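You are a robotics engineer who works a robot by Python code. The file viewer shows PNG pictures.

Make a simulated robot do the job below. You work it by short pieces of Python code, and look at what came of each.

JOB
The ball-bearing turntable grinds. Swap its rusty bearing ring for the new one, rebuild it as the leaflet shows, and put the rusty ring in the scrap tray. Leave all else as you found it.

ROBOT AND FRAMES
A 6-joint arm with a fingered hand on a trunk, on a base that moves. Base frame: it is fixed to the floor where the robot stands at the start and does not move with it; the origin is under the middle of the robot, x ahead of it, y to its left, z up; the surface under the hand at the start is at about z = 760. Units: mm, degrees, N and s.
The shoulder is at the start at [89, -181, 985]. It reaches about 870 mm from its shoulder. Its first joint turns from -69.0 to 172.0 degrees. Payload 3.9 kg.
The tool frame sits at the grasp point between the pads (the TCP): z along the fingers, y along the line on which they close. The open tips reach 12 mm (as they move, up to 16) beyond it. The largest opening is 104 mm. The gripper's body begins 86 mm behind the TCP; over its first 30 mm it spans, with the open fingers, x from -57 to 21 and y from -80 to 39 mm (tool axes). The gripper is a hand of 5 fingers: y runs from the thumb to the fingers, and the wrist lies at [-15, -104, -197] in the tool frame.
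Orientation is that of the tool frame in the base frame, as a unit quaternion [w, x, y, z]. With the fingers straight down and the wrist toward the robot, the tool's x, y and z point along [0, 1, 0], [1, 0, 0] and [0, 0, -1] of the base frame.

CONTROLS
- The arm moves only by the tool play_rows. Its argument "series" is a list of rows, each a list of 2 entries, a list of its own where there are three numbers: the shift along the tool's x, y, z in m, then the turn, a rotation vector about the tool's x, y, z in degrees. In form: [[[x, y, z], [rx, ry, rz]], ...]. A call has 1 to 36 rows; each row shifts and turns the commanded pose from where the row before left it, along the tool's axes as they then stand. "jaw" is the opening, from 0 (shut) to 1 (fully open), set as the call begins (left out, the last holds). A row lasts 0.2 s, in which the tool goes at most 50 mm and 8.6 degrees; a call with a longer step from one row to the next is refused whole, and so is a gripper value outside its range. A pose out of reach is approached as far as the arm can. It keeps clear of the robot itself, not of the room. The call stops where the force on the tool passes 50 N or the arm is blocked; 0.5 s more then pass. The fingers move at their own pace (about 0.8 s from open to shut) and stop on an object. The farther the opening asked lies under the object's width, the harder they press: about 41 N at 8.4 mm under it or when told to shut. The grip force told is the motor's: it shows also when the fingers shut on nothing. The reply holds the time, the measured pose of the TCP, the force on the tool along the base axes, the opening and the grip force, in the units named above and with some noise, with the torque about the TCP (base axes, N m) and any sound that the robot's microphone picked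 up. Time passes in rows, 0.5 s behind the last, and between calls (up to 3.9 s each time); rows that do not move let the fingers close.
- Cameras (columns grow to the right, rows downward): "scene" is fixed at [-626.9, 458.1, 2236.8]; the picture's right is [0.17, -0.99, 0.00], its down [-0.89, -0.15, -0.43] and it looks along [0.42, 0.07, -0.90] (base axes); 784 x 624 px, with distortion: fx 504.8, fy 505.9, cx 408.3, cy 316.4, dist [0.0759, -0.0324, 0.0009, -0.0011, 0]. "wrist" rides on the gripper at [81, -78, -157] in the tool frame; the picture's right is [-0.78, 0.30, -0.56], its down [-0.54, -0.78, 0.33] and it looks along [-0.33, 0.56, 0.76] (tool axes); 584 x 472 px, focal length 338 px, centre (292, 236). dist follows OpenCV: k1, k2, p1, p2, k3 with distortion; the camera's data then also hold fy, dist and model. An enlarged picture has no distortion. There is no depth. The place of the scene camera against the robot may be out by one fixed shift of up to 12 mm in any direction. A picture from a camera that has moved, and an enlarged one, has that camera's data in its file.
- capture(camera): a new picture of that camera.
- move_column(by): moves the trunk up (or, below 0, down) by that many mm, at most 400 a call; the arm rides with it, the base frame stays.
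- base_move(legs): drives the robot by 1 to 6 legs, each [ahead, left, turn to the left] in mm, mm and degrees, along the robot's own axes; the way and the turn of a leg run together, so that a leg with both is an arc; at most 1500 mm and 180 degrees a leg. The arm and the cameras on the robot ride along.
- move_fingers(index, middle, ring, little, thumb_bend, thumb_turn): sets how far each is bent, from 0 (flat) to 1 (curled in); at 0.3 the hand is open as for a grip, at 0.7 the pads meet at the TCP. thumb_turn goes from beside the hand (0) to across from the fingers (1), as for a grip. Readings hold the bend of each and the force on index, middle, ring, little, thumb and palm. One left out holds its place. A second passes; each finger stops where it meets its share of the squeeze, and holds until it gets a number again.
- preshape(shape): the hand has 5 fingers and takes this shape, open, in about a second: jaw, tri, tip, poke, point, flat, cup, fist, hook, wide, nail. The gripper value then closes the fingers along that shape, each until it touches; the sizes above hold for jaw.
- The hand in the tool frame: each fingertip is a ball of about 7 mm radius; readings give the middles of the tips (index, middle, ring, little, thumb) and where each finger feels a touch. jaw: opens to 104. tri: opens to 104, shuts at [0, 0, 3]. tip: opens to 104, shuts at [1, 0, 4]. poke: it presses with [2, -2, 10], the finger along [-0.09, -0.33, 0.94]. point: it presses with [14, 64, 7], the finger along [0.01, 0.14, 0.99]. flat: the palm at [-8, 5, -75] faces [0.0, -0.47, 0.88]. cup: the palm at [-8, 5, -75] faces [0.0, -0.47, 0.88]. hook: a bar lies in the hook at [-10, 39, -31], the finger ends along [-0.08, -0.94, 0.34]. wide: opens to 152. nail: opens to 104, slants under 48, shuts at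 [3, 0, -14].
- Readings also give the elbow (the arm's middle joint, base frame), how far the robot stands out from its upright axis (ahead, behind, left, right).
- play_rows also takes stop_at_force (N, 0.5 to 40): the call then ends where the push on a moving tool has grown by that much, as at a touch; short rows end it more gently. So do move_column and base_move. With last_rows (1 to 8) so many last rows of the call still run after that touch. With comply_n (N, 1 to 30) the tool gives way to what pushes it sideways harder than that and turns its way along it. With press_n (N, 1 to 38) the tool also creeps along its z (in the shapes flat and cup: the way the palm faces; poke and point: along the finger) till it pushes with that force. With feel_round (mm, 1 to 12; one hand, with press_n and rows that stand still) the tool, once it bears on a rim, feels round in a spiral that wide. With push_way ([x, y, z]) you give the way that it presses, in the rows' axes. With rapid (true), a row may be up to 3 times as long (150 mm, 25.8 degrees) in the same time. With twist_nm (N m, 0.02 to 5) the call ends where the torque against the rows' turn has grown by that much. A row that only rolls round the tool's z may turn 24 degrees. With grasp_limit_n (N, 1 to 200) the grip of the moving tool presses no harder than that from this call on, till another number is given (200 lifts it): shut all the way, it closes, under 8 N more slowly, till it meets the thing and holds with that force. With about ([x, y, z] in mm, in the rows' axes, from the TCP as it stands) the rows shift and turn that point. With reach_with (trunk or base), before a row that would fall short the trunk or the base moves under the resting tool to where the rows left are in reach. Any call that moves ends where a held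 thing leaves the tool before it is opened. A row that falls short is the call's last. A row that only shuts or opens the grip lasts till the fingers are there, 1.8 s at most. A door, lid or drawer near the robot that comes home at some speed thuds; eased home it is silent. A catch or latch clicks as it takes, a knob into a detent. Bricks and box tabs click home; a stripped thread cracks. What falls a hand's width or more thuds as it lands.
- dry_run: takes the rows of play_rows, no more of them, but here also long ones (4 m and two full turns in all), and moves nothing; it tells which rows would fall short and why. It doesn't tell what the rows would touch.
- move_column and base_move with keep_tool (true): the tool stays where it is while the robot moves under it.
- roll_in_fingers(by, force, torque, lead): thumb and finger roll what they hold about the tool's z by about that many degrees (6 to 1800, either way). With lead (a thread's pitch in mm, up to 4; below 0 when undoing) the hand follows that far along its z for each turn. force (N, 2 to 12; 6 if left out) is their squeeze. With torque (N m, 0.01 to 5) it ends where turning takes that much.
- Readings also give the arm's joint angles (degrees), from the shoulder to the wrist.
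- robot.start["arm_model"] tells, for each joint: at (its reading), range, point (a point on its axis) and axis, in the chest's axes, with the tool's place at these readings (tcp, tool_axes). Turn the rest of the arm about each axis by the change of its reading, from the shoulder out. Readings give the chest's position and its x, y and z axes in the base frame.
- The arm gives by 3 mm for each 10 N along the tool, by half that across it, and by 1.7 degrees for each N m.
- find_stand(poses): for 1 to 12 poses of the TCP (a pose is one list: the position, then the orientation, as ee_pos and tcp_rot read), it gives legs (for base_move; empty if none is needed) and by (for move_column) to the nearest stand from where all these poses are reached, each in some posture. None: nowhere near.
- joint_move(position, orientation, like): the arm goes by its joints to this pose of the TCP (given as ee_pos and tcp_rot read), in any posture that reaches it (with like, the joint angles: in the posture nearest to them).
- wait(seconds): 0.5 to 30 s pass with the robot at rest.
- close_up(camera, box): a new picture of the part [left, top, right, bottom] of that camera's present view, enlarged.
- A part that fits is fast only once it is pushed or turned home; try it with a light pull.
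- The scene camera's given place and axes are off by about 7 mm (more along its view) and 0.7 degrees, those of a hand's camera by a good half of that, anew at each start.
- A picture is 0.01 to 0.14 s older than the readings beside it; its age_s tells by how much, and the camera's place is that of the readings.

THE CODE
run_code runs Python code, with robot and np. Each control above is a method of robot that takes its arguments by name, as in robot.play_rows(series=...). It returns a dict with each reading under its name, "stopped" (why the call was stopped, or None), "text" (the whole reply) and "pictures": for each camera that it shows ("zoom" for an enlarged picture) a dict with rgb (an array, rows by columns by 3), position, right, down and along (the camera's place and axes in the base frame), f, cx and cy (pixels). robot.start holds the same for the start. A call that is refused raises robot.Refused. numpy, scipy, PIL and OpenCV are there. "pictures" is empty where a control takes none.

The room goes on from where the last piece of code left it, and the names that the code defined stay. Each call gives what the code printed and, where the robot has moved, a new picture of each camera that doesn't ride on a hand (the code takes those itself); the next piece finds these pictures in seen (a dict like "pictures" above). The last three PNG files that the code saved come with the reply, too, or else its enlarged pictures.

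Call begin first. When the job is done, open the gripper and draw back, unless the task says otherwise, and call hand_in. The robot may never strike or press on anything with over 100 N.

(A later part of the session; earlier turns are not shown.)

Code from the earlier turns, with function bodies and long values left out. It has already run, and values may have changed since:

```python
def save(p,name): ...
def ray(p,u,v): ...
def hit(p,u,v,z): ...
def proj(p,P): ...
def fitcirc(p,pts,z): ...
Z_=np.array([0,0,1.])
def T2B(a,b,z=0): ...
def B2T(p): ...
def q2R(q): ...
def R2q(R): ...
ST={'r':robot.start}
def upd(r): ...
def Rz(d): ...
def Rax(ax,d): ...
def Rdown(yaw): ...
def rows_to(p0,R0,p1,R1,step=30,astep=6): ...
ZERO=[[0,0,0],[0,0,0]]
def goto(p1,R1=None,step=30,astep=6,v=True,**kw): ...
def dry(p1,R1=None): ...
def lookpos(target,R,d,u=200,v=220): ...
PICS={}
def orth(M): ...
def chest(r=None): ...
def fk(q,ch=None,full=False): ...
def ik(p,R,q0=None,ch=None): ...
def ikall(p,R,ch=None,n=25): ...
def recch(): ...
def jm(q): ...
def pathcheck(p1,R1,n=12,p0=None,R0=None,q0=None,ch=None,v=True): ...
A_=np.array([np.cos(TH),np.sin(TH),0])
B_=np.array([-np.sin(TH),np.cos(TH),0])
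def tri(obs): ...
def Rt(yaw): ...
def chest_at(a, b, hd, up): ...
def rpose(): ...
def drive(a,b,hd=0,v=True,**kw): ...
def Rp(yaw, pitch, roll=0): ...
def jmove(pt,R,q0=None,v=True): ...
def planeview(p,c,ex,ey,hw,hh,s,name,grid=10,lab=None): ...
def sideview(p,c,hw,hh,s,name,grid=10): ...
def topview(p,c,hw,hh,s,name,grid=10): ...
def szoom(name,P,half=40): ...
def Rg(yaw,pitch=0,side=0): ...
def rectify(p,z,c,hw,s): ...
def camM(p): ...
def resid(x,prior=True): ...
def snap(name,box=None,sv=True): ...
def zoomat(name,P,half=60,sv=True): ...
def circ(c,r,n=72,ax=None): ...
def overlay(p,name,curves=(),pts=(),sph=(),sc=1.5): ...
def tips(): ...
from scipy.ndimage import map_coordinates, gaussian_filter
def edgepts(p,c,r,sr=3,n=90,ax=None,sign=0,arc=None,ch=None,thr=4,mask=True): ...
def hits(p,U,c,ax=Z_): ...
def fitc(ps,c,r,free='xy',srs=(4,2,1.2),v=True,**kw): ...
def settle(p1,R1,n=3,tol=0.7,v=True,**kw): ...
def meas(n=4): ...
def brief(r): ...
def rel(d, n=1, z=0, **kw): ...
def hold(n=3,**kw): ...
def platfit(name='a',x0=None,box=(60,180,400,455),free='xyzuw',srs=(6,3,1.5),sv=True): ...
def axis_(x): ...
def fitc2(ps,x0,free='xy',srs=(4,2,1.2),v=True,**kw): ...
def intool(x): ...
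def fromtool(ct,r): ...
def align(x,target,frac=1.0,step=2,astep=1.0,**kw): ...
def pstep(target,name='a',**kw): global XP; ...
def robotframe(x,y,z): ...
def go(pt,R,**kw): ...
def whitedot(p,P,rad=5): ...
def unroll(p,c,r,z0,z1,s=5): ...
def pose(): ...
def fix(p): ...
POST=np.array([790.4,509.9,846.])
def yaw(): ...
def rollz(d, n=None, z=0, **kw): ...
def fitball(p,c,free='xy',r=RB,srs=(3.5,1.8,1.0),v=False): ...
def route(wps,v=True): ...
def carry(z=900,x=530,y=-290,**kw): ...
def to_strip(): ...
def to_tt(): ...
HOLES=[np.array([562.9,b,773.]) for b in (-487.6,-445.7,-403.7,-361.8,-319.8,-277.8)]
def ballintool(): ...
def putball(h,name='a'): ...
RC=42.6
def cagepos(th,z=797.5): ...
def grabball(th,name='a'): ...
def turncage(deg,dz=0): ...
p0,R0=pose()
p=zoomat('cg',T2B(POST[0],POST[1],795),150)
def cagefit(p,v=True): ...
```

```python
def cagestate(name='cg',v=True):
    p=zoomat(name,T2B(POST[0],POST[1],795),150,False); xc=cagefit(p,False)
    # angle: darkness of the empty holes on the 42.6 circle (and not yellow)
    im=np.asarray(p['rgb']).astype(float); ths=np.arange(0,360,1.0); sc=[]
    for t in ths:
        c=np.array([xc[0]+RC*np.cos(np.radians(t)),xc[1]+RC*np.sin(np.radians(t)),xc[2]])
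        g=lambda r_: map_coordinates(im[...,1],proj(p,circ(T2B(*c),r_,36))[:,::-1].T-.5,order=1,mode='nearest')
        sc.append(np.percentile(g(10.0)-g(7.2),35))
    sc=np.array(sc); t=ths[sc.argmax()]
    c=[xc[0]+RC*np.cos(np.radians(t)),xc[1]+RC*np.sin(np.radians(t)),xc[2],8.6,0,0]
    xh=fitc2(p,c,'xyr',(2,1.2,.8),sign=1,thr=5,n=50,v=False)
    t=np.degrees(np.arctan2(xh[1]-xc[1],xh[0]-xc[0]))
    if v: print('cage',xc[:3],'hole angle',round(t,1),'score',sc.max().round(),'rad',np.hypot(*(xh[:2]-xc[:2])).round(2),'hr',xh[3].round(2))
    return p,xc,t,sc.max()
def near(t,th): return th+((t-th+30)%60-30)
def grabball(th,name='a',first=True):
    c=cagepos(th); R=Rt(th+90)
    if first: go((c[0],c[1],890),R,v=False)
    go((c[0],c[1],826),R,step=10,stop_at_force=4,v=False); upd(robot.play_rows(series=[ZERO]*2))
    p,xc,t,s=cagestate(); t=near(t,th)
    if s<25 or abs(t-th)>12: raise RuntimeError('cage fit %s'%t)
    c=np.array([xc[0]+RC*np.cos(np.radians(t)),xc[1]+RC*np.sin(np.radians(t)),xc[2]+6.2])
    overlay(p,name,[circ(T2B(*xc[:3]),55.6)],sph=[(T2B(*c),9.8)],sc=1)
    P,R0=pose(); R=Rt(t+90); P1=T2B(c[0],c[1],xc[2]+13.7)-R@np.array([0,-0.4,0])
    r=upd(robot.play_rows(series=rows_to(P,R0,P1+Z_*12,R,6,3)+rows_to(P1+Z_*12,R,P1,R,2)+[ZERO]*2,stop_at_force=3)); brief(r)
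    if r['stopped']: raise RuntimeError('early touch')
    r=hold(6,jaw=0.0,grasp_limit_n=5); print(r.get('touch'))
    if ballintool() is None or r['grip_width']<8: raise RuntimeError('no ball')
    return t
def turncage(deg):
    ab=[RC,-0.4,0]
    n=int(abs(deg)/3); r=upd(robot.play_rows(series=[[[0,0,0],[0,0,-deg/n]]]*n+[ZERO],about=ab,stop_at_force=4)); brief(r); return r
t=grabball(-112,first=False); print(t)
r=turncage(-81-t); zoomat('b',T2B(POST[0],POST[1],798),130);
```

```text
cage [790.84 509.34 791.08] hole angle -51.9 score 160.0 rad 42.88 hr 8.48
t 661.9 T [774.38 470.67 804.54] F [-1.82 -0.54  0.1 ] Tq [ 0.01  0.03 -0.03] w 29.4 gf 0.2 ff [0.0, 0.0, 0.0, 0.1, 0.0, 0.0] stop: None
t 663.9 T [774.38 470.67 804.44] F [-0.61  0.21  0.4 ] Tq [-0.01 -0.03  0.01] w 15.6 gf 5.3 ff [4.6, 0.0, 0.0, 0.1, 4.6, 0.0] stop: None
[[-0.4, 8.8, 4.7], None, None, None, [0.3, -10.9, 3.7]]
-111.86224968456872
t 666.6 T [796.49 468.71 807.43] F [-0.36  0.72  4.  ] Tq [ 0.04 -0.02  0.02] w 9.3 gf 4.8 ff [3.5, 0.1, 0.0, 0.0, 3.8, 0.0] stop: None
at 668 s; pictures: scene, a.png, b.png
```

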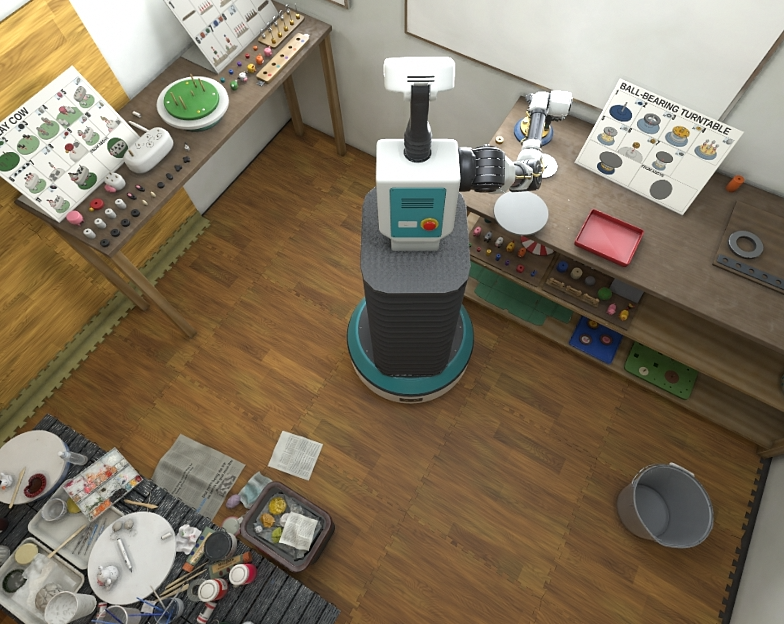

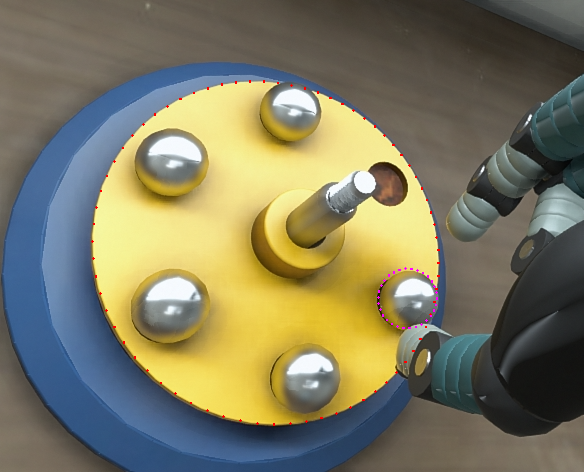

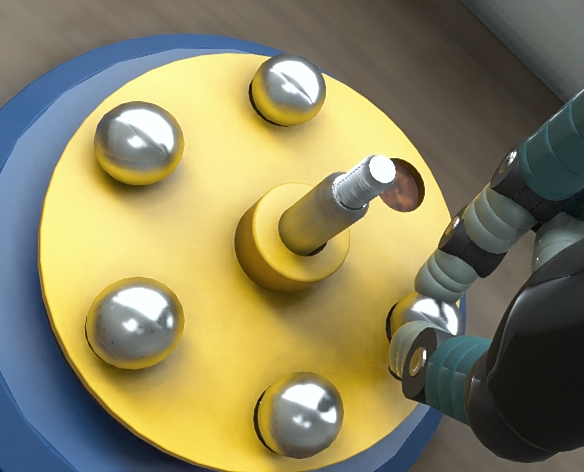

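```python
print(ST['r'].get('touch'),ST['r']['fingertips'])
r=hold(5,jaw=0.3); r=rel((0,0,18),3,1)
t=grabball(-81,first=False); print(t)
def liftball():
    r=rel((0,0,24),6,1); print(r.get('touch'))
    bt=ballintool()
    if bt is None or r['grip_width']<8: raise RuntimeError('lost ball')
    p0,R0=pose(); go((p0@A_,p0@B_,895),R0,step=15,v=False)
liftball(); zoomat('b',pose()[0],120);
```

```text
[[0.5, 7.1, 4.0], None, None, None, [0.6, -10.0, 3.8]] [[0.6, 8.7, 3.8], [-8.0, -3.4, -55.8], [-24.9, -4.8, -63.5], [-35.9, -6.0, -68.9], [0.5, -11.8, 2.1]]
t 669.5 T [797.54 468.04 805.02] F [ 0.65 -0.62 -0.5 ] Tq [ 0.01 -0.03 -0.03] w 34.5 gf 0.1 ff [0.0, 0.1, 0.0, 0.0, 0.1, 0.1] stop: None
t 670.5 T [797.81 467.75 822.92] F [ 0.79 -0.14  0.4 ] Tq [ 0.05  0.03 -0.01] w 34.5 gf 0.1 ff [0.0, 0.0, 0.0, 0.2, 0.0, 0.0] stop: None
cage [790.98 510.29 791.  ] hole angle -23.2 score 150.0 rad 42.86 hr 8.51
t 673.8 T [796.94 468.86 803.99] F [-0.42  0.28 -0.5 ] Tq [ 0.   -0.03  0.02] w 34.5 gf 0.0 ff [0.1, 0.1, 0.0, 0.0, 0.1, 0.1] stop: None
t 676.3 T [796.88 468.69 803.98] F [-0.13  0.38 -0.3 ] Tq [-0.01  0.01  0.03] w 18.9 gf 5.1 ff [3.5, 0.0, 0.0, 0.0, 3.6, 0.0] stop: None
[[-0.2, 9.1, 4.0], None, None, None, [0.2, -10.0, 4.6]]
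-83.24961928130153
t 677.8 T [796.97 468.02 829.46] F [0.19 0.07 0.2 ] Tq [-0.02  0.02  0.02] w 19.0 gf 4.8 ff [3.6, 0.0, 0.1, 0.1, 3.4, 0.0] stop: None
[[-0.4, 9.4, 5.0], None, None, None, [-0.3, -10.5, 3.6]]
at 679 s; pictures: scene, a.png, b.png
```

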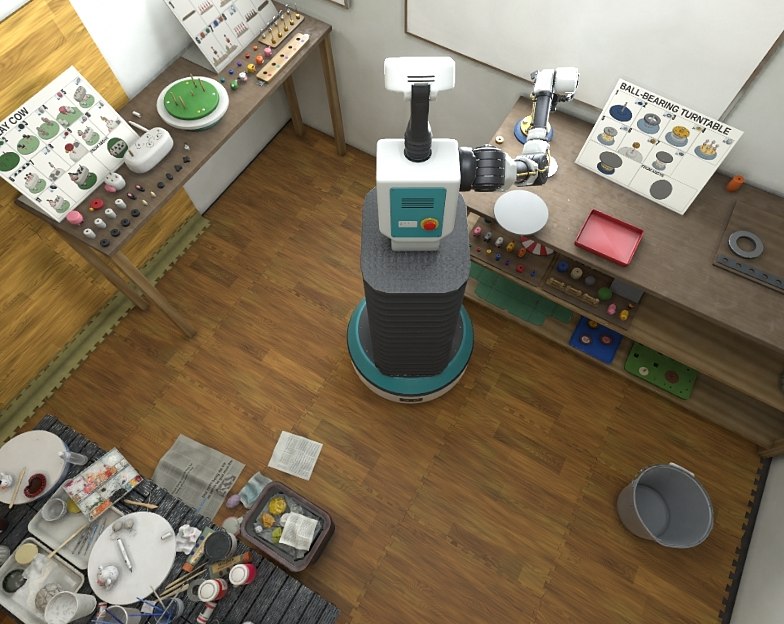

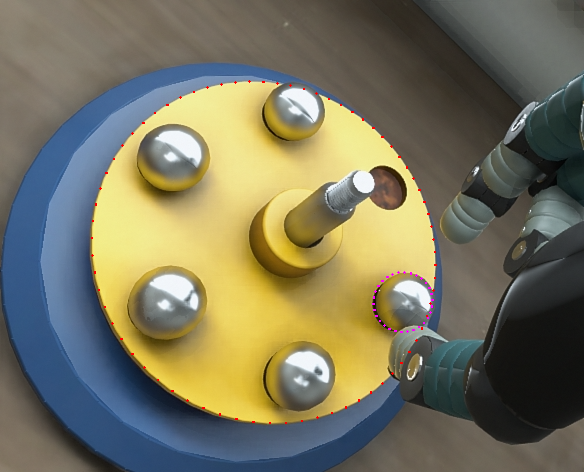

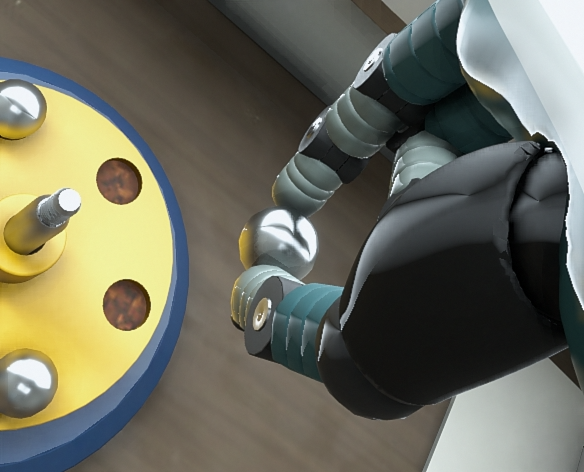

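```python
POST[:2]=(790.7,510.0)
def deliver(k,name='a'):
    carry(); 
    if ballintool() is None: raise RuntimeError('lost')
    to_strip(); x=putball(HOLES[k],name)
    p0,R0=pose(); go((p0@A_,p0@B_,880),R0,v=False); carry(); to_tt()
deliver(1)
t=grabball(-143,'b'); liftball(); zoomat('c',pose()[0],120);
```

```text
robot [23.27 11.26 -0.6 ] stop None t 689.1 w 18.8 [3.7, 0.0, 0.0, 0.1, 3.6, 0.1]
fit [ 563.2  -445.21  773.      9.      0.      0.  ] n [51] inl 41 med px 0.53
ball in tool [ 0.03 -0.62  5.53]
d [  1.67  -1.34 -33.57]
t 694.4 T [ 565.07 -447.9   789.05] F [-1.2  -0.21 -0.3 ] Tq [ 0.02  0.01 -0.05] w 15.7 gf 4.5 ff [4.1, 0.0, 0.0, 0.0, 3.9, 0.0] stop: None
t 696.1 T [ 565.12 -447.27  788.49] F [-1.01  1.34  1.1 ] Tq [-0.02  0.    0.  ] w 16.1 gf 4.9 ff [3.9, 0.0, 0.0, 0.0, 4.7, 0.0] stop: stopped in row 6: the force on the tool changed by as much as was asked; the commanded pose now lies on the row's line, as far along as the tool got
t 697.8 T [ 565.26 -447.35  788.21] F [-0.03 -0.22  0.4 ] Tq [ 0.01 -0.05  0.  ] w 31.5 gf 0.0 ff [0.0, 0.0, 0.1, 0.1, 0.1, 0.1] stop: None
t 699.0 T [ 564.49 -447.57  817.33] F [ 0.77 -0.36 -0.6 ] Tq [-0.02 -0.01  0.  ] w 31.5 gf 0.2 ff [0.1, 0.0, 0.1, 0.0, 0.1, 0.0] stop: None
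ball [ 561.99 -444.71  778.8     9.75] inl 34 / 56
robot [ 35.3  623.78  30.3 ] stop None t 708.7 w 31.5 [0.0, 0.0, 0.0, 0.0, 0.1, 0.1]
cage [790.8  509.75 791.31] hole angle -23.0 score 169.0 rad 42.87 hr 8.51
t 717.4 T [757.18 483.47 805.52] F [-0.34  0.94  0.8 ] Tq [-0.02 -0.02  0.04] w 31.5 gf 0.0 ff [0.0, 0.1, 0.0, 0.1, 0.1, 0.0] stop: None
t 719.6 T [757.28 483.41 805.57] F [0.31 0.32 0.6 ] Tq [0.04 0.01 0.  ] w 16.3 gf 5.4 ff [4.4, 0.1, 0.0, 0.1, 4.5, 0.0] stop: None
[[0.4, 10.0, 4.0], None, None, None, [-0.6, -9.5, 4.6]]
t 721.4 T [756.55 483.66 828.38] F [ 0.32  0.01 -0.1 ] Tq [ 0.   -0.01  0.04] w 16.3 gf 5.2 ff [4.4, 0.0, 0.0, 0.0, 4.5, 0.0] stop: None
[[0.5, 10.1, 4.6], None, None, None, [-0.2, -8.9, 3.8]]
at 723 s; pictures: scene, a.png, b.png, c.png
```

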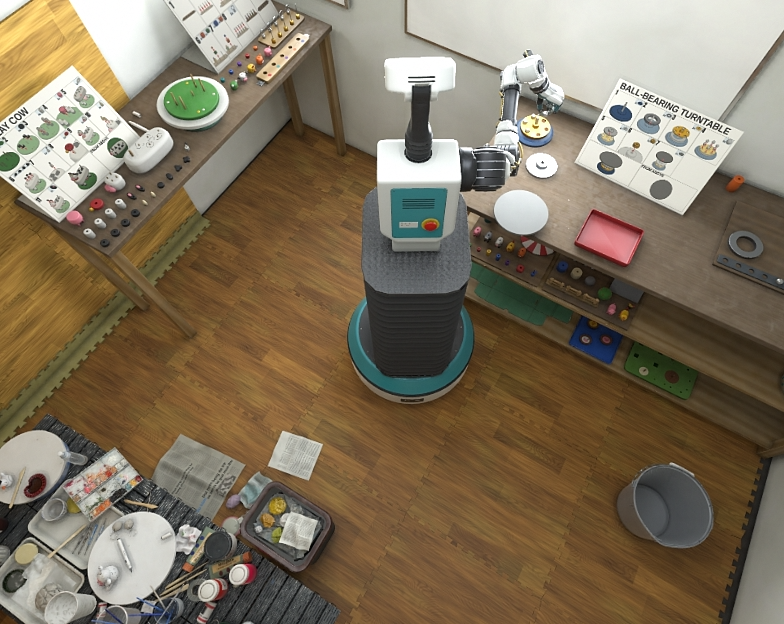

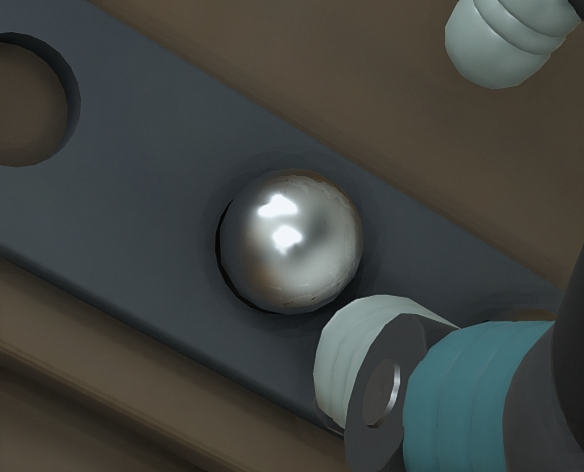

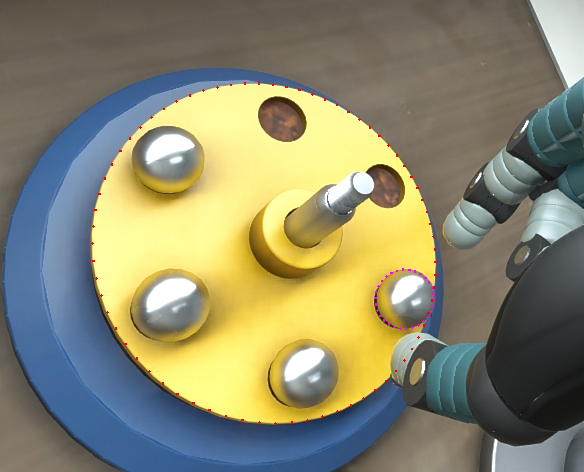

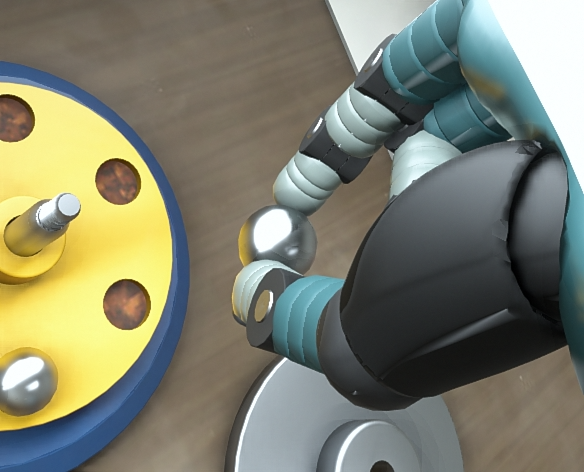

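```python
def putball(h,name='a'):
    go((h[0],h[1],840),Rt(0),step=20,v=False); go((h[0],h[1],806),Rt(0),step=6,v=False); r=upd(robot.play_rows(series=[ZERO]*2))
    p=zoomat('x',T2B(*h),60,False); x=fitc2(p,[*h,9,0,0],'xy',(3,1.5,1),thr=1.5,n=60,v=False)
    P,R=pose(); bt=ballintool()
    if bt is None: raise RuntimeError('no ball')
    if np.linalg.norm(x[:2]-h[:2])>2: x=h
    d=(x[:3]+h)/2-B2T(P+R@bt); print('d',d)
    if np.linalg.norm(d[:2])>5: raise RuntimeError('far')
    r=rel((d[0]*.7,d[1]*.7,792-P[2]),6,2)
    P,R=pose(); d=h-B2T(P+R@bt); print('d',d)
    if np.linalg.norm(d[:2])>1.2: r=rel((d[0]*.8,d[1]*.8,-1),2,1)
    r=rel((0,0,-10),16,0,stop_at_force=1.5)
    if not r['stopped']: raise RuntimeError('no touch')
    r=hold(5,jaw=0.3); r=rel((0,0,30),4,1)
    p=zoomat(name,T2B(h[0],h[1],779),60); x,n=fitball(p,(h[0],h[1],778.8),'xy',v=True); return x
deliver(2)
RC=42.85; RM=RC*np.cos(np.radians(30))
def tipsinholes(tm,name='b'):
    c=np.array([POST[0]+RM*np.cos(np.radians(tm)),POST[1]+RM*np.sin(np.radians(tm))]); R=Rt(tm+90)
    go((*c,890),R,v=False,jaw=0.27); go((*c,824),R,step=10,stop_at_force=4,v=False); upd(robot.play_rows(series=[ZERO]*2))
    ft=np.array(ST['r']['fingertips']); print('tips',ft[0],ft[4])
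    p,xc,t,s=cagestate(); t=near(t+30,tm)
    if s<25 or abs(t-tm)>12: raise RuntimeError('cage fit %s'%t)
    P,R0=pose(); R=Rt(t+90); P1=T2B(xc[0]+RM*np.cos(np.radians(t)),xc[1]+RM*np.sin(np.radians(t)),xc[2]+15)-R@np.array([0,-0.7,0])
    r=upd(robot.play_rows(series=rows_to(P,R0,P1+Z_*8,R,6,3)+rows_to(P1+Z_*8,R,P1,R,2)+[ZERO]*2,stop_at_force=3)); brief(r)
    r=rel((0,0,-8),16,0,stop_at_force=1.5)
    zoomat(name,pose()[0],90); return t
t=tipsinholes(-113)
```

```text
robot [32.41 24.06  0.8 ] stop None t 734.0 w 14.5 [4.3, 0.0, 0.0, 0.0, 4.4, 0.0]
d [  0.71   2.02 -28.65]
t 739.7 T [ 562.6  -402.47  791.49] F [-0.17  0.47 -0.5 ] Tq [-0.02 -0.01 -0.04] w 14.5 gf 5.2 ff [4.2, 0.0, 0.1, 0.0, 4.3, 0.1] stop: None
d [ -0.29  -1.17 -13.02]
t 740.4 T [ 562.34 -403.    791.51] F [ 0.35 -0.09  0.1 ] Tq [ 0.   -0.01 -0.02] w 14.5 gf 5.1 ff [4.2, 0.0, 0.0, 0.0, 4.2, 0.1] stop: None
t 743.0 T [ 561.98 -403.56  786.65] F [-0.57  1.6   0.8 ] Tq [-0.01  0.02  0.03] w 14.6 gf 5.1 ff [4.4, 0.0, 0.1, 0.1, 4.8, 0.0] stop: stopped in row 10: the force on the tool changed by as much as was asked; the commanded pose now lies on the row's line, as far along as the tool got
t 744.8 T [ 561.43 -403.27  786.57] F [ 0.6   0.11 -1.1 ] Tq [ 0.    0.02 -0.01] w 32.1 gf 0.0 ff [0.0, 0.1, 0.1, 0.0, 0.1, 0.0] stop: None
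t 746.1 T [ 561.93 -403.38  816.14] F [ 0.13 -0.06  0.1 ] Tq [ 0.01 -0.01  0.02] w 32.1 gf 0.0 ff [0.0, 0.0, 0.0, 0.0, 0.1, 0.1] stop: None
ball [ 561.22 -402.6   778.8     9.75] inl 32 / 55
robot [ 43.22 626.29  29.1 ] stop None t 755.9 w 32.1 [0.0, 0.0, 0.1, 0.0, 0.0, 0.0]
tips [ 0.6 21.   3.8] [ -0.2 -21.8   3. ]
cage [790.67 509.1  791.57] hole angle -22.7 score 148.0 rad 42.87 hr 8.51
t 763.4 T [775.87 475.93 806.26] F [-0.06 -0.13  0.3 ] Tq [-0.01  0.02  0.01] w 30.7 gf 0.0 ff [0.0, 0.0, 0.1, 0.0, 0.0, 0.0] stop: None
t 766.8 T [776.34 476.04 799.92] F [-0.65 -0.87  0.1 ] Tq [-0.    0.04  0.02] w 30.8 gf 0.2 ff [0.1, 0.0, 0.0, 0.0, 0.6, 0.0] stop: stopped in row 15: the force on the tool changed by as much as was asked; the commanded pose now lies on the row's line, as far along as the tool got
at 767 s; pictures: scene, a.png, b.png
```

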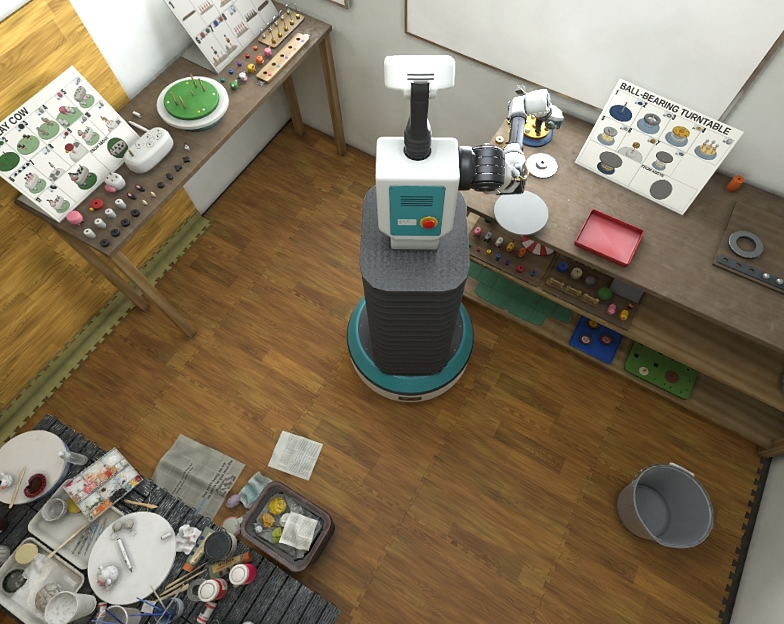

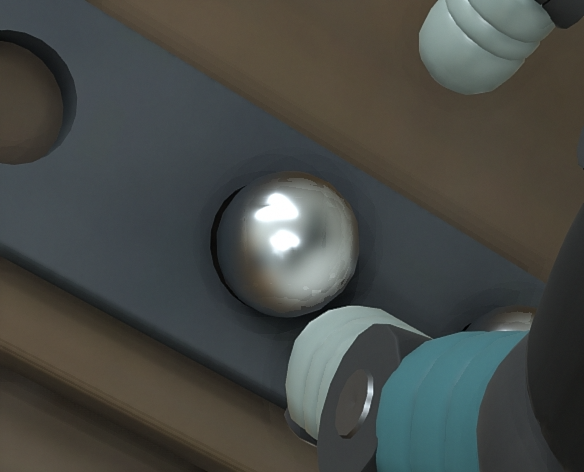

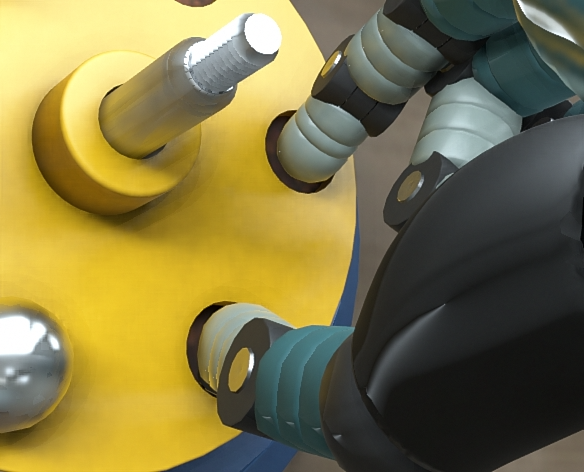

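```python
def spin(deg):
    upd(robot.play_rows(series=[[[0,0,-0.0005],[0,0,0]]]))
    n=int(abs(deg)/3); r=upd(robot.play_rows(series=[[[0,0,0],[0,0,-deg/n]]]*n+[ZERO],about=[RM,-0.7,0],stop_at_force=4)); brief(r)
    s=r['stopped']; zoomat('a',pose()[0],110)
    r=rel((0,0,26),6,1)
    p0,R0=pose(); go((p0@A_,p0@B_,880),R0,step=15,v=False,jaw=0.3)
    if s: raise RuntimeError(s)
spin(63)
t=grabball(-143,'b'); liftball(); zoomat('c',pose()[0],120);
```

```text
t 772.9 T [816.09 483.34 800.66] F [ 0.29 -0.22  0.1 ] Tq [-0.01  0.02  0.01] w 27.6 gf 0.0 ff [0.0, 0.0, 0.0, 0.0, 0.1, 0.0] stop: None
t 774.8 T [814.49 484.51 827.06] F [ 0.35 -0.09  0.8 ] Tq [ 0.01  0.03 -0.01] w 27.5 gf 0.0 ff [0.0, 0.1, 0.0, 0.1, 0.0, 0.1] stop: None
cage [791.85 510.94 790.61] hole angle 35.6 score 175.0 rad 42.83 hr 8.51
t 786.2 T [755.55 486.3  804.31] F [ 0.67 -0.4  -0.6 ] Tq [-0.03  0.01  0.  ] w 30.7 gf 0.0 ff [0.1, 0.0, 0.0, 0.0, 0.0, 0.0] stop: None
t 788.2 T [755.6  486.27 804.64] F [ 0.26 -0.44 -0.1 ] Tq [-0.01 -0.01 -0.02] w 14.0 gf 5.0 ff [5.1, 0.0, 0.1, 0.0, 5.1, 0.1] stop: None
[[0.5, 9.6, 4.3], None, None, None, [-0.7, -11.1, 5.0]]
t 789.8 T [756.99 486.18 829.34] F [-0.08 -0.67 -0.6 ] Tq [ 0.02 -0.    0.  ] w 13.9 gf 5.3 ff [4.9, 0.0, 0.0, 0.0, 4.8, 0.0] stop: None
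[[0.4, 9.8, 5.1], None, None, None, [-0.2, -8.4, 5.8]]
at 791 s; pictures: scene, a.png, b.png, c.png
```

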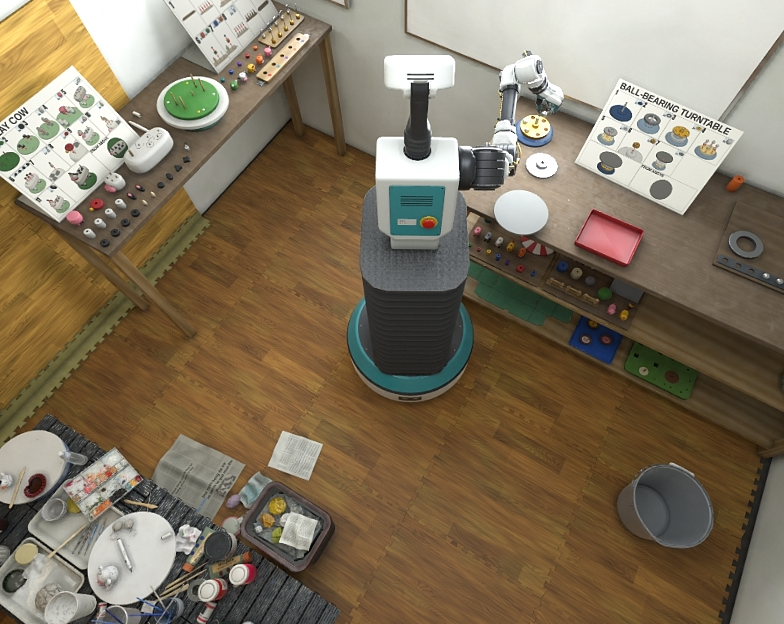

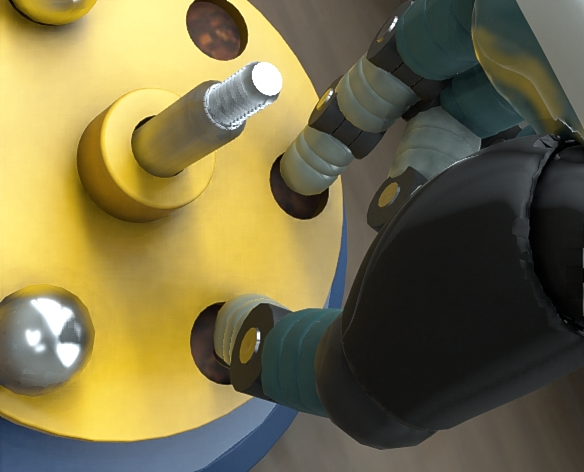

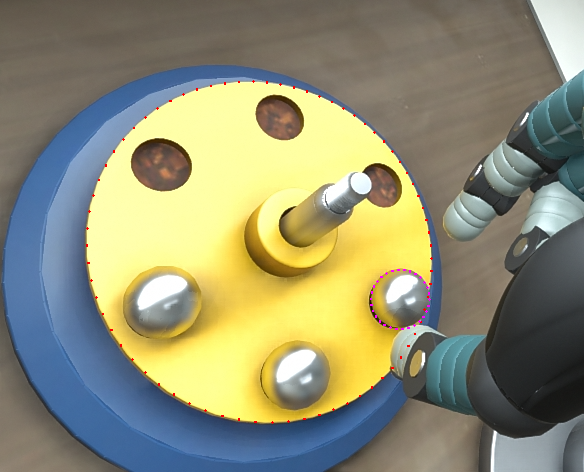

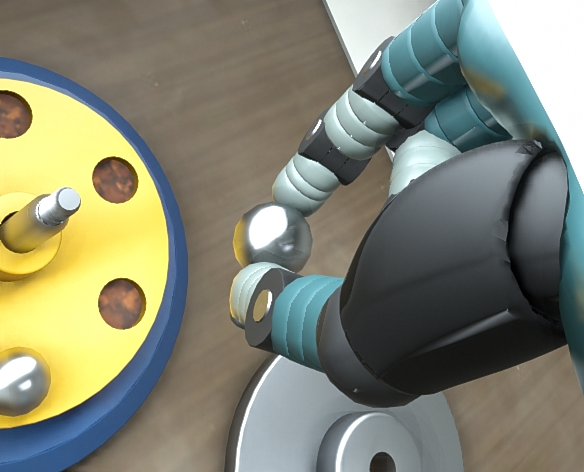

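```python
deliver(3,'d')
t=tipsinholes(-114,'x'); spin(63)
t=grabball(-145,'b'); liftball(); zoomat('c',pose()[0],120); save(PICS['d'],'d.png')
```

```text
robot [24.36 29.06 -0.6 ] stop None t 802.5 w 13.6 [4.7, 0.0, 0.1, 0.1, 4.7, 0.1]
d [ -0.46  -1.33 -27.91]
t 807.8 T [ 561.34 -362.45  791.42] F [-0.77  0.36  0.3 ] Tq [0.02 0.02 0.01] w 13.5 gf 4.9 ff [4.7, 0.1, 0.0, 0.1, 4.8, 0.0] stop: None
d [  1.18   0.44 -12.85]
t 808.5 T [ 561.84 -361.49  790.95] F [-0.62  0.84 -0.7 ] Tq [ 0.02  0.03 -0.02] w 13.5 gf 5.2 ff [4.7, 0.0, 0.0, 0.0, 4.7, 0.0] stop: None
t 811.0 T [ 564.2  -362.44  785.63] F [ 0.46  0.48 -0.9 ] Tq [-0.02 -0.02  0.  ] w 13.0 gf 5.4 ff [5.3, 0.0, 0.0, 0.0, 5.1, 0.0] stop: stopped in row 10: the force on the tool changed by as much as was asked; the commanded pose now lies on the row's line, as far along as the tool got
t 812.9 T [ 564.28 -362.43  785.54] F [-0.05 -0.44 -0.4 ] Tq [-0.01 -0.    0.01] w 30.0 gf 0.0 ff [0.0, 0.1, 0.0, 0.0, 0.0, 0.0] stop: None
t 814.0 T [ 561.95 -362.62  816.65] F [-0.54  0.02  0.1 ] Tq [-0.01 -0.06  0.  ] w 30.0 gf 0.1 ff [0.0, 0.1, 0.0, 0.0, 0.0, 0.0] stop: None
ball [ 562.46 -360.67  778.8     9.75] inl 28 / 54
robot [ 34.72 609.89  30.7 ] stop None t 822.9 w 30.0 [0.0, 0.0, 0.1, 0.0, 0.0, 0.0]
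tips [ 1.3 21.2  4. ] [ -0.5 -22.3   3.3]
cage [791.41 510.45 792.04] hole angle 35.6 score 173.0 rad 42.83 hr 8.52
t 830.3 T [777.74 477.55 806.08] F [-1.65  0.16  0.4 ] Tq [-0.03 -0.    0.01] w 27.8 gf 0.0 ff [0.1, 0.0, 0.0, 0.0, 0.0, 0.0] stop: None
t 833.8 T [777.82 478.45 800.67] F [-0.1   0.28  1.2 ] Tq [-0.01  0.01  0.02] w 26.5 gf 0.0 ff [0.9, 0.0, 0.0, 0.0, 0.0, 0.0] stop: stopped in row 15: the force on the tool changed by as much as was asked; the commanded pose now lies on the row's line, as far along as the tool got
t 839.5 T [816.41 482.34 799.69] F [0.15 0.16 0.2 ] Tq [-0.    0.01 -0.01] w 26.5 gf 0.1 ff [0.0, 0.1, 0.0, 0.0, 0.1, 0.0] stop: None
t 841.1 T [814.62 481.08 827.5 ] F [ 0.57  0.2  -0.5 ] Tq [-0.04 -0.01  0.01] w 26.5 gf 0.0 ff [0.0, 0.0, 0.0, 0.1, 0.0, 0.0] stop: None
cage [792.15 510.41 791.23] hole angle 36.0 score 169.0 rad 42.84 hr 8.53
t 852.4 T [756.2  485.81 804.4 ] F [ 0.58 -0.43  2.9 ] Tq [ 0.01  0.01 -0.02] w 28.7 gf 0.0 ff [1.9, 0.0, 0.0, 0.0, 0.0, 0.0] stop: None
t 854.4 T [756.3  485.91 804.78] F [0.22 0.29 3.6 ] Tq [-0.02 -0.03 -0.03] w 11.5 gf 4.7 ff [9.1, 0.0, 0.0, 0.1, 5.3, 0.1] stop: None
[[1.4, 11.8, 7.0], None, None, None, [0.4, -9.8, 4.7]]
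t 855.9 T [756.75 485.65 828.16] F [-0.19  0.25 -0.4 ] Tq [ 0.01 -0.01  0.04] w 9.8 gf 5.0 ff [4.6, 0.0, 0.1, 0.1, 4.6, 0.1] stop: None
[[0.9, 8.7, 4.7], None, None, None, [0.6, -10.1, 4.1]]
at 857 s; pictures: scene, b.png, c.png, d.png
```

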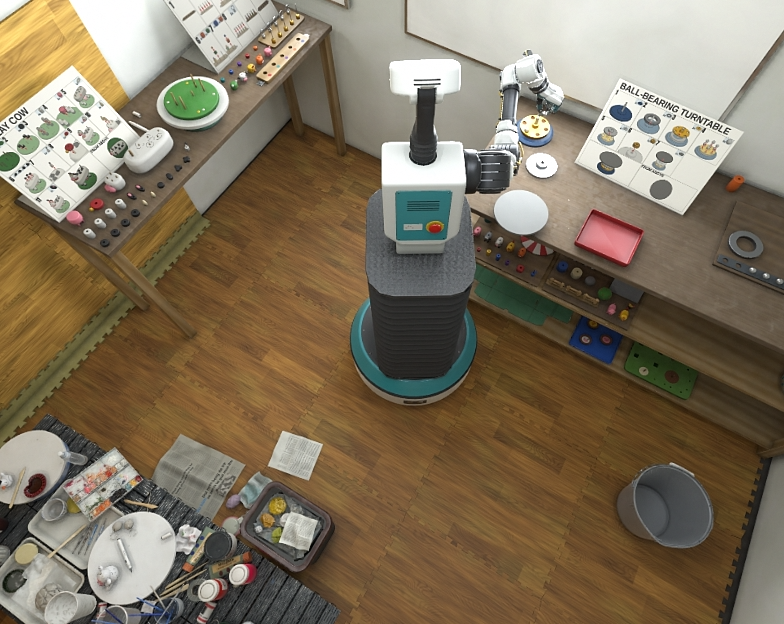

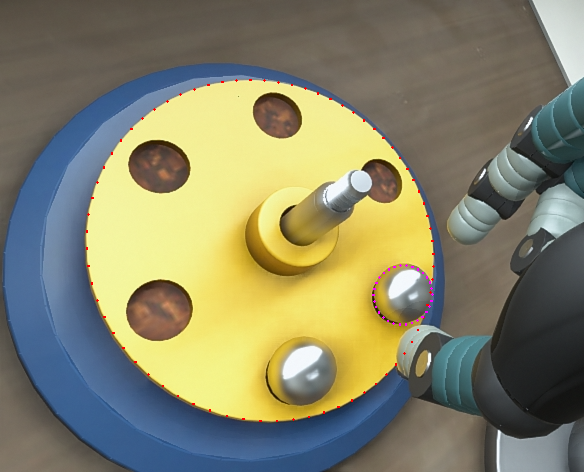

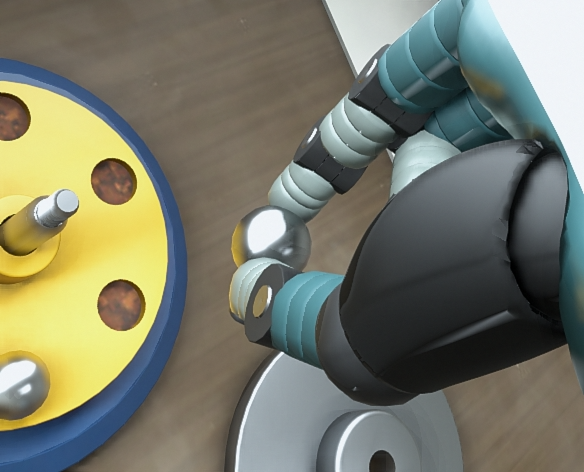

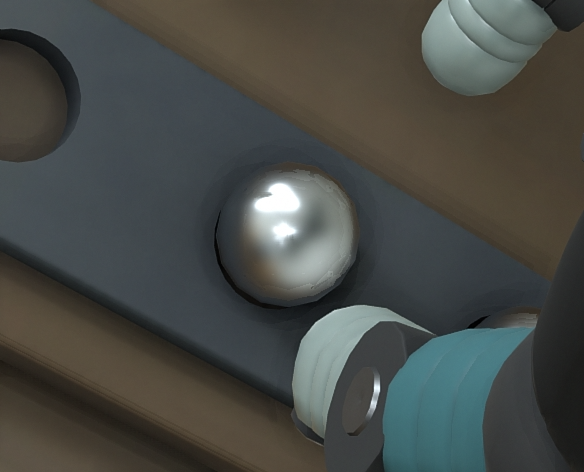

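```python
POST[:2]=(791.3,510.2)
deliver(4,'d')
t=tipsinholes(-114,'x'); spin(63)
t=grabball(-145,'b'); liftball(); zoomat('c',pose()[0],120); save(PICS['d'],'d.png')
```

```text
robot [34.18 19.07  0.3 ] stop None t 868.5 w 9.8 [4.4, 0.0, 0.1, 0.0, 4.3, 0.0]
d [  0.73  -0.66 -28.39]
t 873.6 T [ 563.22 -319.27  793.48] F [-0.61  0.53 -0.7 ] Tq [-0.   -0.05 -0.02] w 9.8 gf 4.9 ff [4.4, 0.1, 0.1, 0.1, 4.3, 0.0] stop: None
d [  0.42  -1.73 -15.26]
t 874.3 T [ 564.42 -322.78  792.23] F [-0.17  0.47 -0.5 ] Tq [-0.01  0.01  0.01] w 9.8 gf 5.0 ff [4.3, 0.0, 0.1, 0.1, 4.3, 0.0] stop: None
t 876.9 T [ 564.25 -321.93  788.56] F [0.07 0.98 0.6 ] Tq [0.02 0.03 0.01] w 9.6 gf 4.6 ff [5.0, 0.0, 0.0, 0.0, 4.5, 0.0] stop: stopped in row 10: the force on the tool changed by as much as was asked; the commanded pose now lies on the row's line, as far along as the tool got
t 878.8 T [ 564.35 -322.33  788.46] F [ 0.32 -0.31  1.1 ] Tq [ 0.03 -0.01 -0.01] w 31.1 gf 0.2 ff [0.1, 0.0, 0.0, 0.0, 0.0, 0.0] stop: None
t 880.0 T [ 563.67 -322.48  816.85] F [ 0.54 -0.02  0.2 ] Tq [ 0.02 -0.    0.  ] w 31.1 gf 0.1 ff [0.0, 0.1, 0.0, 0.0, 0.0, 0.0] stop: None
ball [ 561.62 -321.43  778.8     9.75] inl 16 / 38
robot [ 27.32 620.84  30.  ] stop None t 888.5 w 31.1 [0.0, 0.1, 0.0, 0.0, 0.0, 0.0]
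tips [-0.7 21.1  4.7] [ -0.1 -22.6   3.1]
cage [790.38 511.17 791.22] hole angle -84.4 score 168.0 rad 42.84 hr 8.49
t 896.1 T [776.19 477.09 806.8 ] F [ 0.85 -0.01  0.1 ] Tq [0.   0.02 0.01] w 26.6 gf 0.0 ff [0.0, 0.1, 0.1, 0.0, 0.1, 0.1] stop: None
t 899.6 T [776.05 476.7  799.95] F [ 0.07 -0.19  1.1 ] Tq [-0.03 -0.03  0.  ] w 26.8 gf 0.1 ff [0.4, 0.0, 0.0, 0.1, 0.0, 0.0] stop: None
t 903.8 T [803.19 475.99 800.72] F [-0.75  1.22 -0.4 ] Tq [ 0.02 -0.02  0.01] w 26.4 gf 0.1 ff [0.7, 0.0, 0.0, 0.0, 0.0, 0.0] stop: stopped in row 16: the force on the tool changed by as much as was asked; the commanded pose now lies on the row's line, as far along as the tool got
t 905.3 T [802.97 476.06 825.85] F [ 0.76 -0.05  0.3 ] Tq [ 0.02  0.01 -0.01] w 26.3 gf 0.0 ff [0.0, 0.0, 0.0, 0.0, 0.0, 0.0] stop: None
Traceback (most recent call last):
  File "code86", line 4, in <module>
    t=tipsinholes(-114,'x'); spin(63)
                             ~~~~^^^^
  File "code84", line 8, in spin
    if s: raise RuntimeError(s)
          ^^^^^^^^^^^^^^^^^^^^^
RuntimeError: stopped in row 16: the force on the tool changed by as much as was asked; the commanded pose now lies on the row's line, as far along as the tool got
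at 907 s; pictures: scene, d.png, x.png, a.png
```

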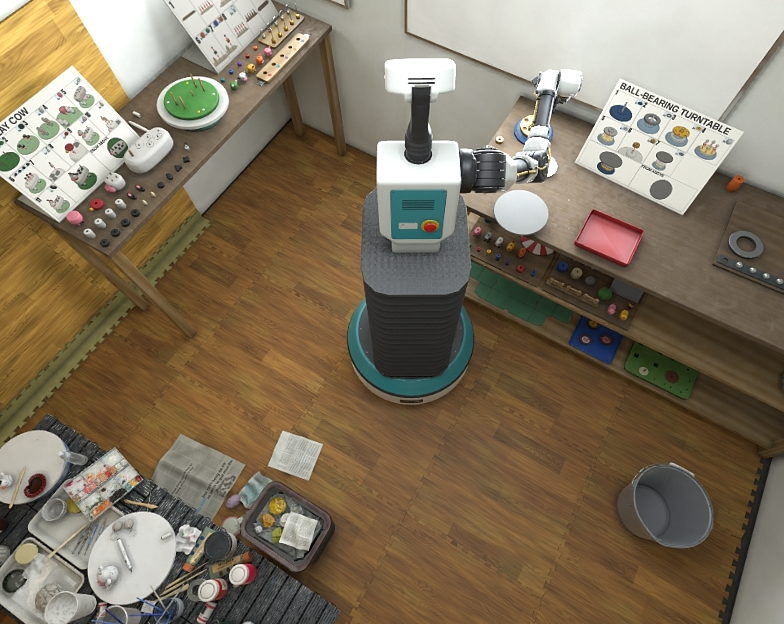

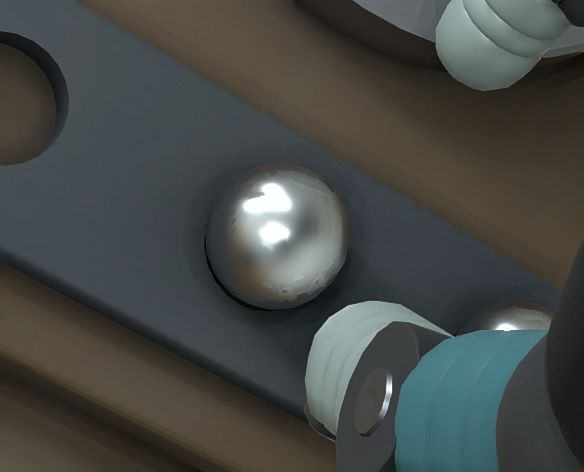

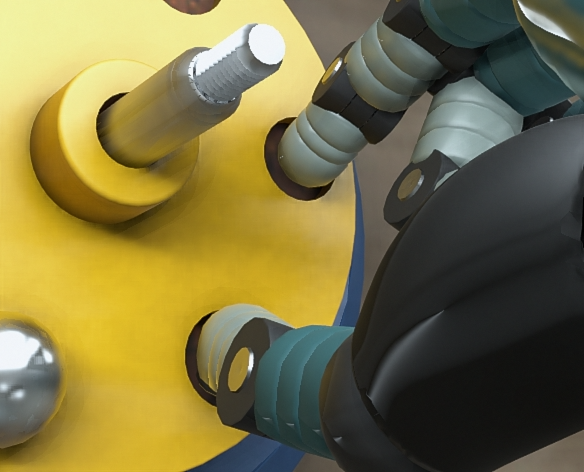

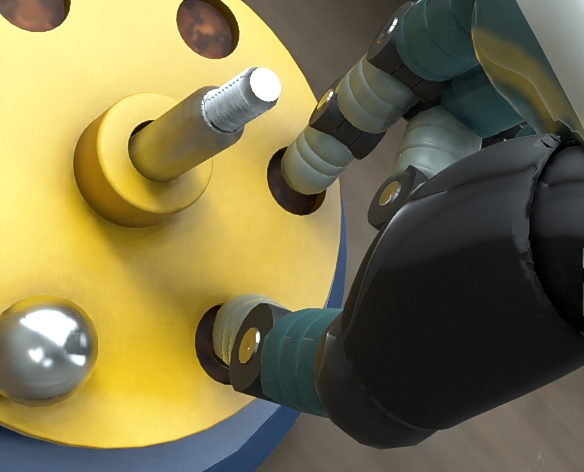

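```python
t=grabball(-162,'b'); liftball(); zoomat('c',pose()[0],120)
carry(); to_strip(); x=putball(HOLES[5],'d')
go((560,-420,900),Rt(0)); hold(2); p=snap('ring1'); 
```

```text
cage [791.42 510.56 791.37] hole angle 14.8 score 175.0 rad 42.82 hr 8.52
t 915.9 T [749.47 498.68 804.62] F [-0.42 -0.89  0.6 ] Tq [-0.01  0.07  0.  ] w 29.2 gf 0.1 ff [0.0, 0.0, 0.0, 0.0, 0.0, 0.0] stop: None
t 917.9 T [749.37 498.63 804.78] F [-0.63 -0.01  0.4 ] Tq [-0.02 -0.02  0.  ] w 12.8 gf 4.7 ff [5.0, 0.0, 0.0, 0.0, 4.9, 0.0] stop: None
[[0.4, 8.6, 6.2], None, None, None, [-0.5, -10.2, 4.7]]
t 919.5 T [750.86 498.72 829.56] F [-0.3   0.85 -1.7 ] Tq [-0.01  0.01 -0.02] w 12.8 gf 5.1 ff [4.7, 0.1, 0.1, 0.1, 4.6, 0.1] stop: None
[[0.2, 8.8, 6.0], None, None, None, [-0.2, -11.0, 5.4]]
robot [33.38 21.33  0.3 ] stop None t 933.0 w 14.7 [4.4, 0.2, 0.0, 0.1, 4.5, 0.0]
d [  1.65  -0.71 -28.17]
t 938.0 T [ 563.41 -278.34  791.6 ] F [ 0.35 -0.09  0.5 ] Tq [-0.03  0.01 -0.01] w 14.8 gf 5.1 ff [4.5, 0.0, 0.0, 0.1, 4.5, 0.1] stop: None
d [  0.77   0.63 -13.17]
t 940.9 T [ 563.93 -278.57  787.5 ] F [-0.32 -0.01  0.6 ] Tq [ 0.   -0.01 -0.02] w 14.8 gf 4.6 ff [4.7, 0.0, 0.0, 0.0, 4.9, 0.0] stop: stopped in row 12: the force on the tool changed by as much as was asked; the commanded pose now lies on the row's line, as far along as the tool got
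t 942.9 T [ 563.99 -278.55  787.41] F [-0.03 -0.22  0.2 ] Tq [ 0.02 -0.02  0.02] w 29.5 gf 0.0 ff [0.1, 0.1, 0.1, 0.0, 0.0, 0.0] stop: None
t 944.3 T [ 564.   -278.25  815.71] F [-0.28 -0.1   0.7 ] Tq [0. 0. 0.] w 29.5 gf 0.1 ff [0.0, 0.1, 0.1, 0.0, 0.0, 0.0] stop: None
ball [ 562.46 -277.15  778.8     9.75] inl 35 / 58
t 945.8 T [ 560.05 -418.91  899.9 ] F [ 0.72  0.36 -0.4 ] Tq [-0.01 -0.01  0.  ] w 29.5 gf 0.0 ff [0.1, 0.0, 0.1, 0.0, 0.0, 0.0] stop: None
t 946.3 T [ 560.27 -418.73  900.37] F [-0.42  0.59  0.  ] Tq [ 0.   -0.01 -0.01] w 29.5 gf 0.1 ff [0.0, 0.0, 0.0, 0.1, 0.0, 0.0] stop: None
at 946 s; pictures: scene, c.png, d.png, ring1.png
```

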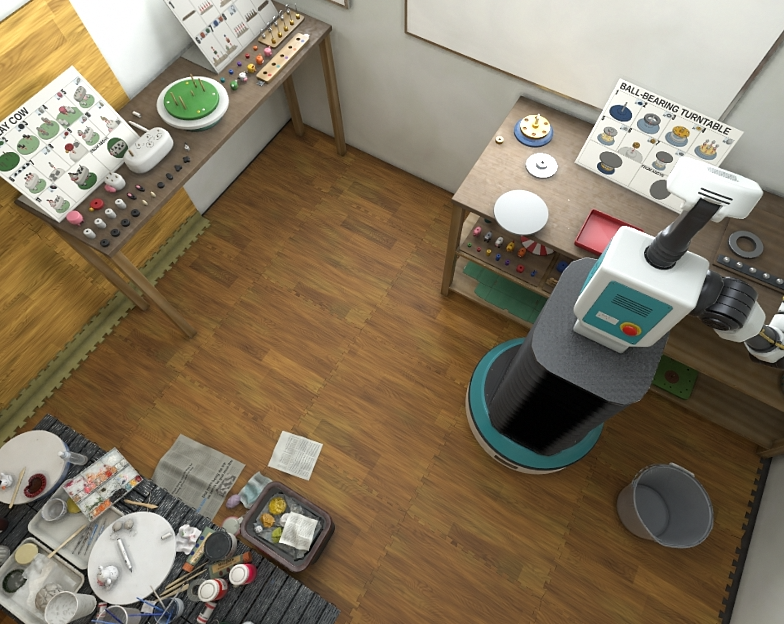

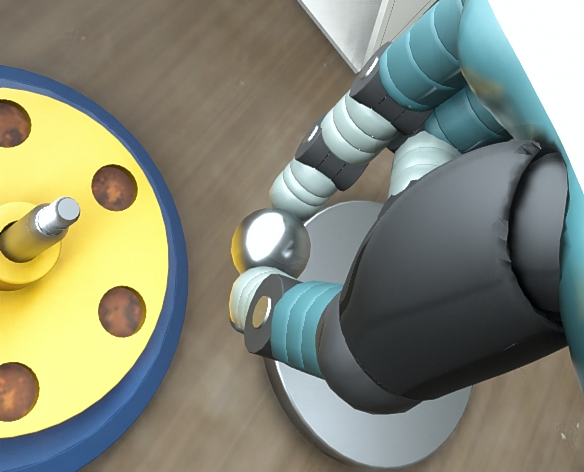

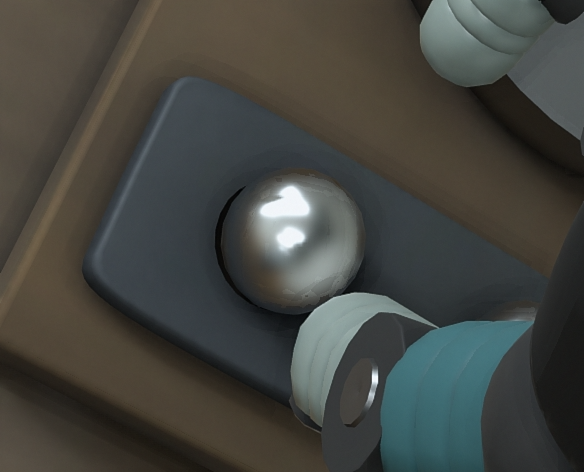

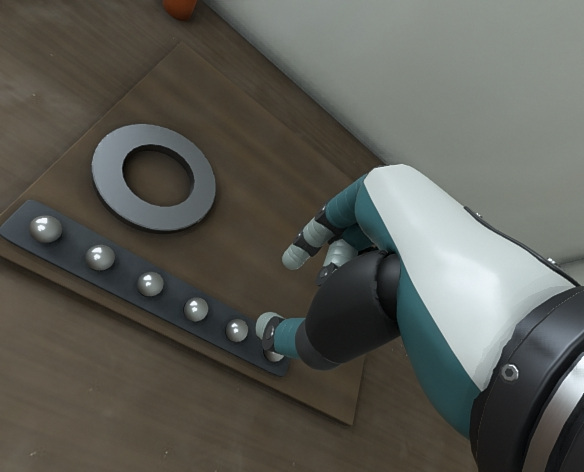

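```python
p=zoomat('ring2',T2B(652,-316,780),85)
xr=fitc2([p,PICS['board1z'],PICS['board2z']],[652,-316,780,53,0,0],'xyzr',(4,2,1),sign=-1,thr=4)
xi=fitc2([p,PICS['board1z'],PICS['board2z']],[*xr[:3],31,0,0],'xyzr',(3,2,1),sign=1,thr=4)
overlay(p,'a',[circ(T2B(*xr[:3]),xr[3]),circ(T2B(*xi[:3]),xi[3]),circ(T2B(*xr[:2],769),xr[3])])
NEW=xr.copy()
carry(); to_tt()
r=upd(robot.preshape(shape='tri')); r=hold(4,jaw=0.4,grasp_limit_n=10); print(r['fingertips'])
go((POST[0],POST[1],890),Rt(0),v=False); go((POST[0],POST[1],862),Rt(0),step=8); hold(2)
p,xc,t,s=cagestate(); x=whitedot(p,T2B(*POST)); print(x,B2T(pose()[0]))
sideview(p,T2B(*xc[:2],810),40,45,8,'b',5);
```

```text
fit [ 654.74 -317.95  777.86   53.85    0.      0.  ] n [90, 90, 50] inl 200 med px 0.47
fit [ 654.78 -318.04  778.98   31.73    0.      0.  ] n [90, 90, 53] inl 216 med px 0.27
robot [ 41.73 621.51  29.6 ] stop None t 954.8 w 29.5 [0.0, 0.1, 0.0, 0.1, 0.1, 0.0]
t 957.6 T [643.06 628.27 899.92] F [-0.26  0.12 -0.2 ] Tq [ 0.01  0.04 -0.02] w 42.4 gf 0.0 ff [0.0, 0.0, 0.0, 0.1, 0.0, 0.0] stop: None
[[8.0, 27.7, 3.6], [-8.7, 27.7, 4.4], [-25.3, -6.7, -55.5], [-36.2, -7.8, -62.5], [-0.2, -29.2, 2.7]]
t 960.7 T [790.99 509.87 863.02] F [ 0.07 -0.19  0.2 ] Tq [-0.02 -0.01 -0.05] w 42.4 gf 0.0 ff [0.1, 0.0, 0.1, 0.1, 0.0, 0.0] stop: None
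t 961.2 T [790.95 509.87 862.78] F [ 0.06  0.13 -0.3 ] Tq [-0.   -0.05 -0.01] w 42.4 gf 0.1 ff [0.1, 0.0, 0.0, 0.0, 0.0, 0.0] stop: None
cage [791.26 510.64 791.44] hole angle 74.9 score 168.0 rad 42.82 hr 8.51
[790.84 509.97 846.  ] [790.95 509.87 862.78]
at 961 s; pictures: scene, ring2.png, a.png, b.png
```

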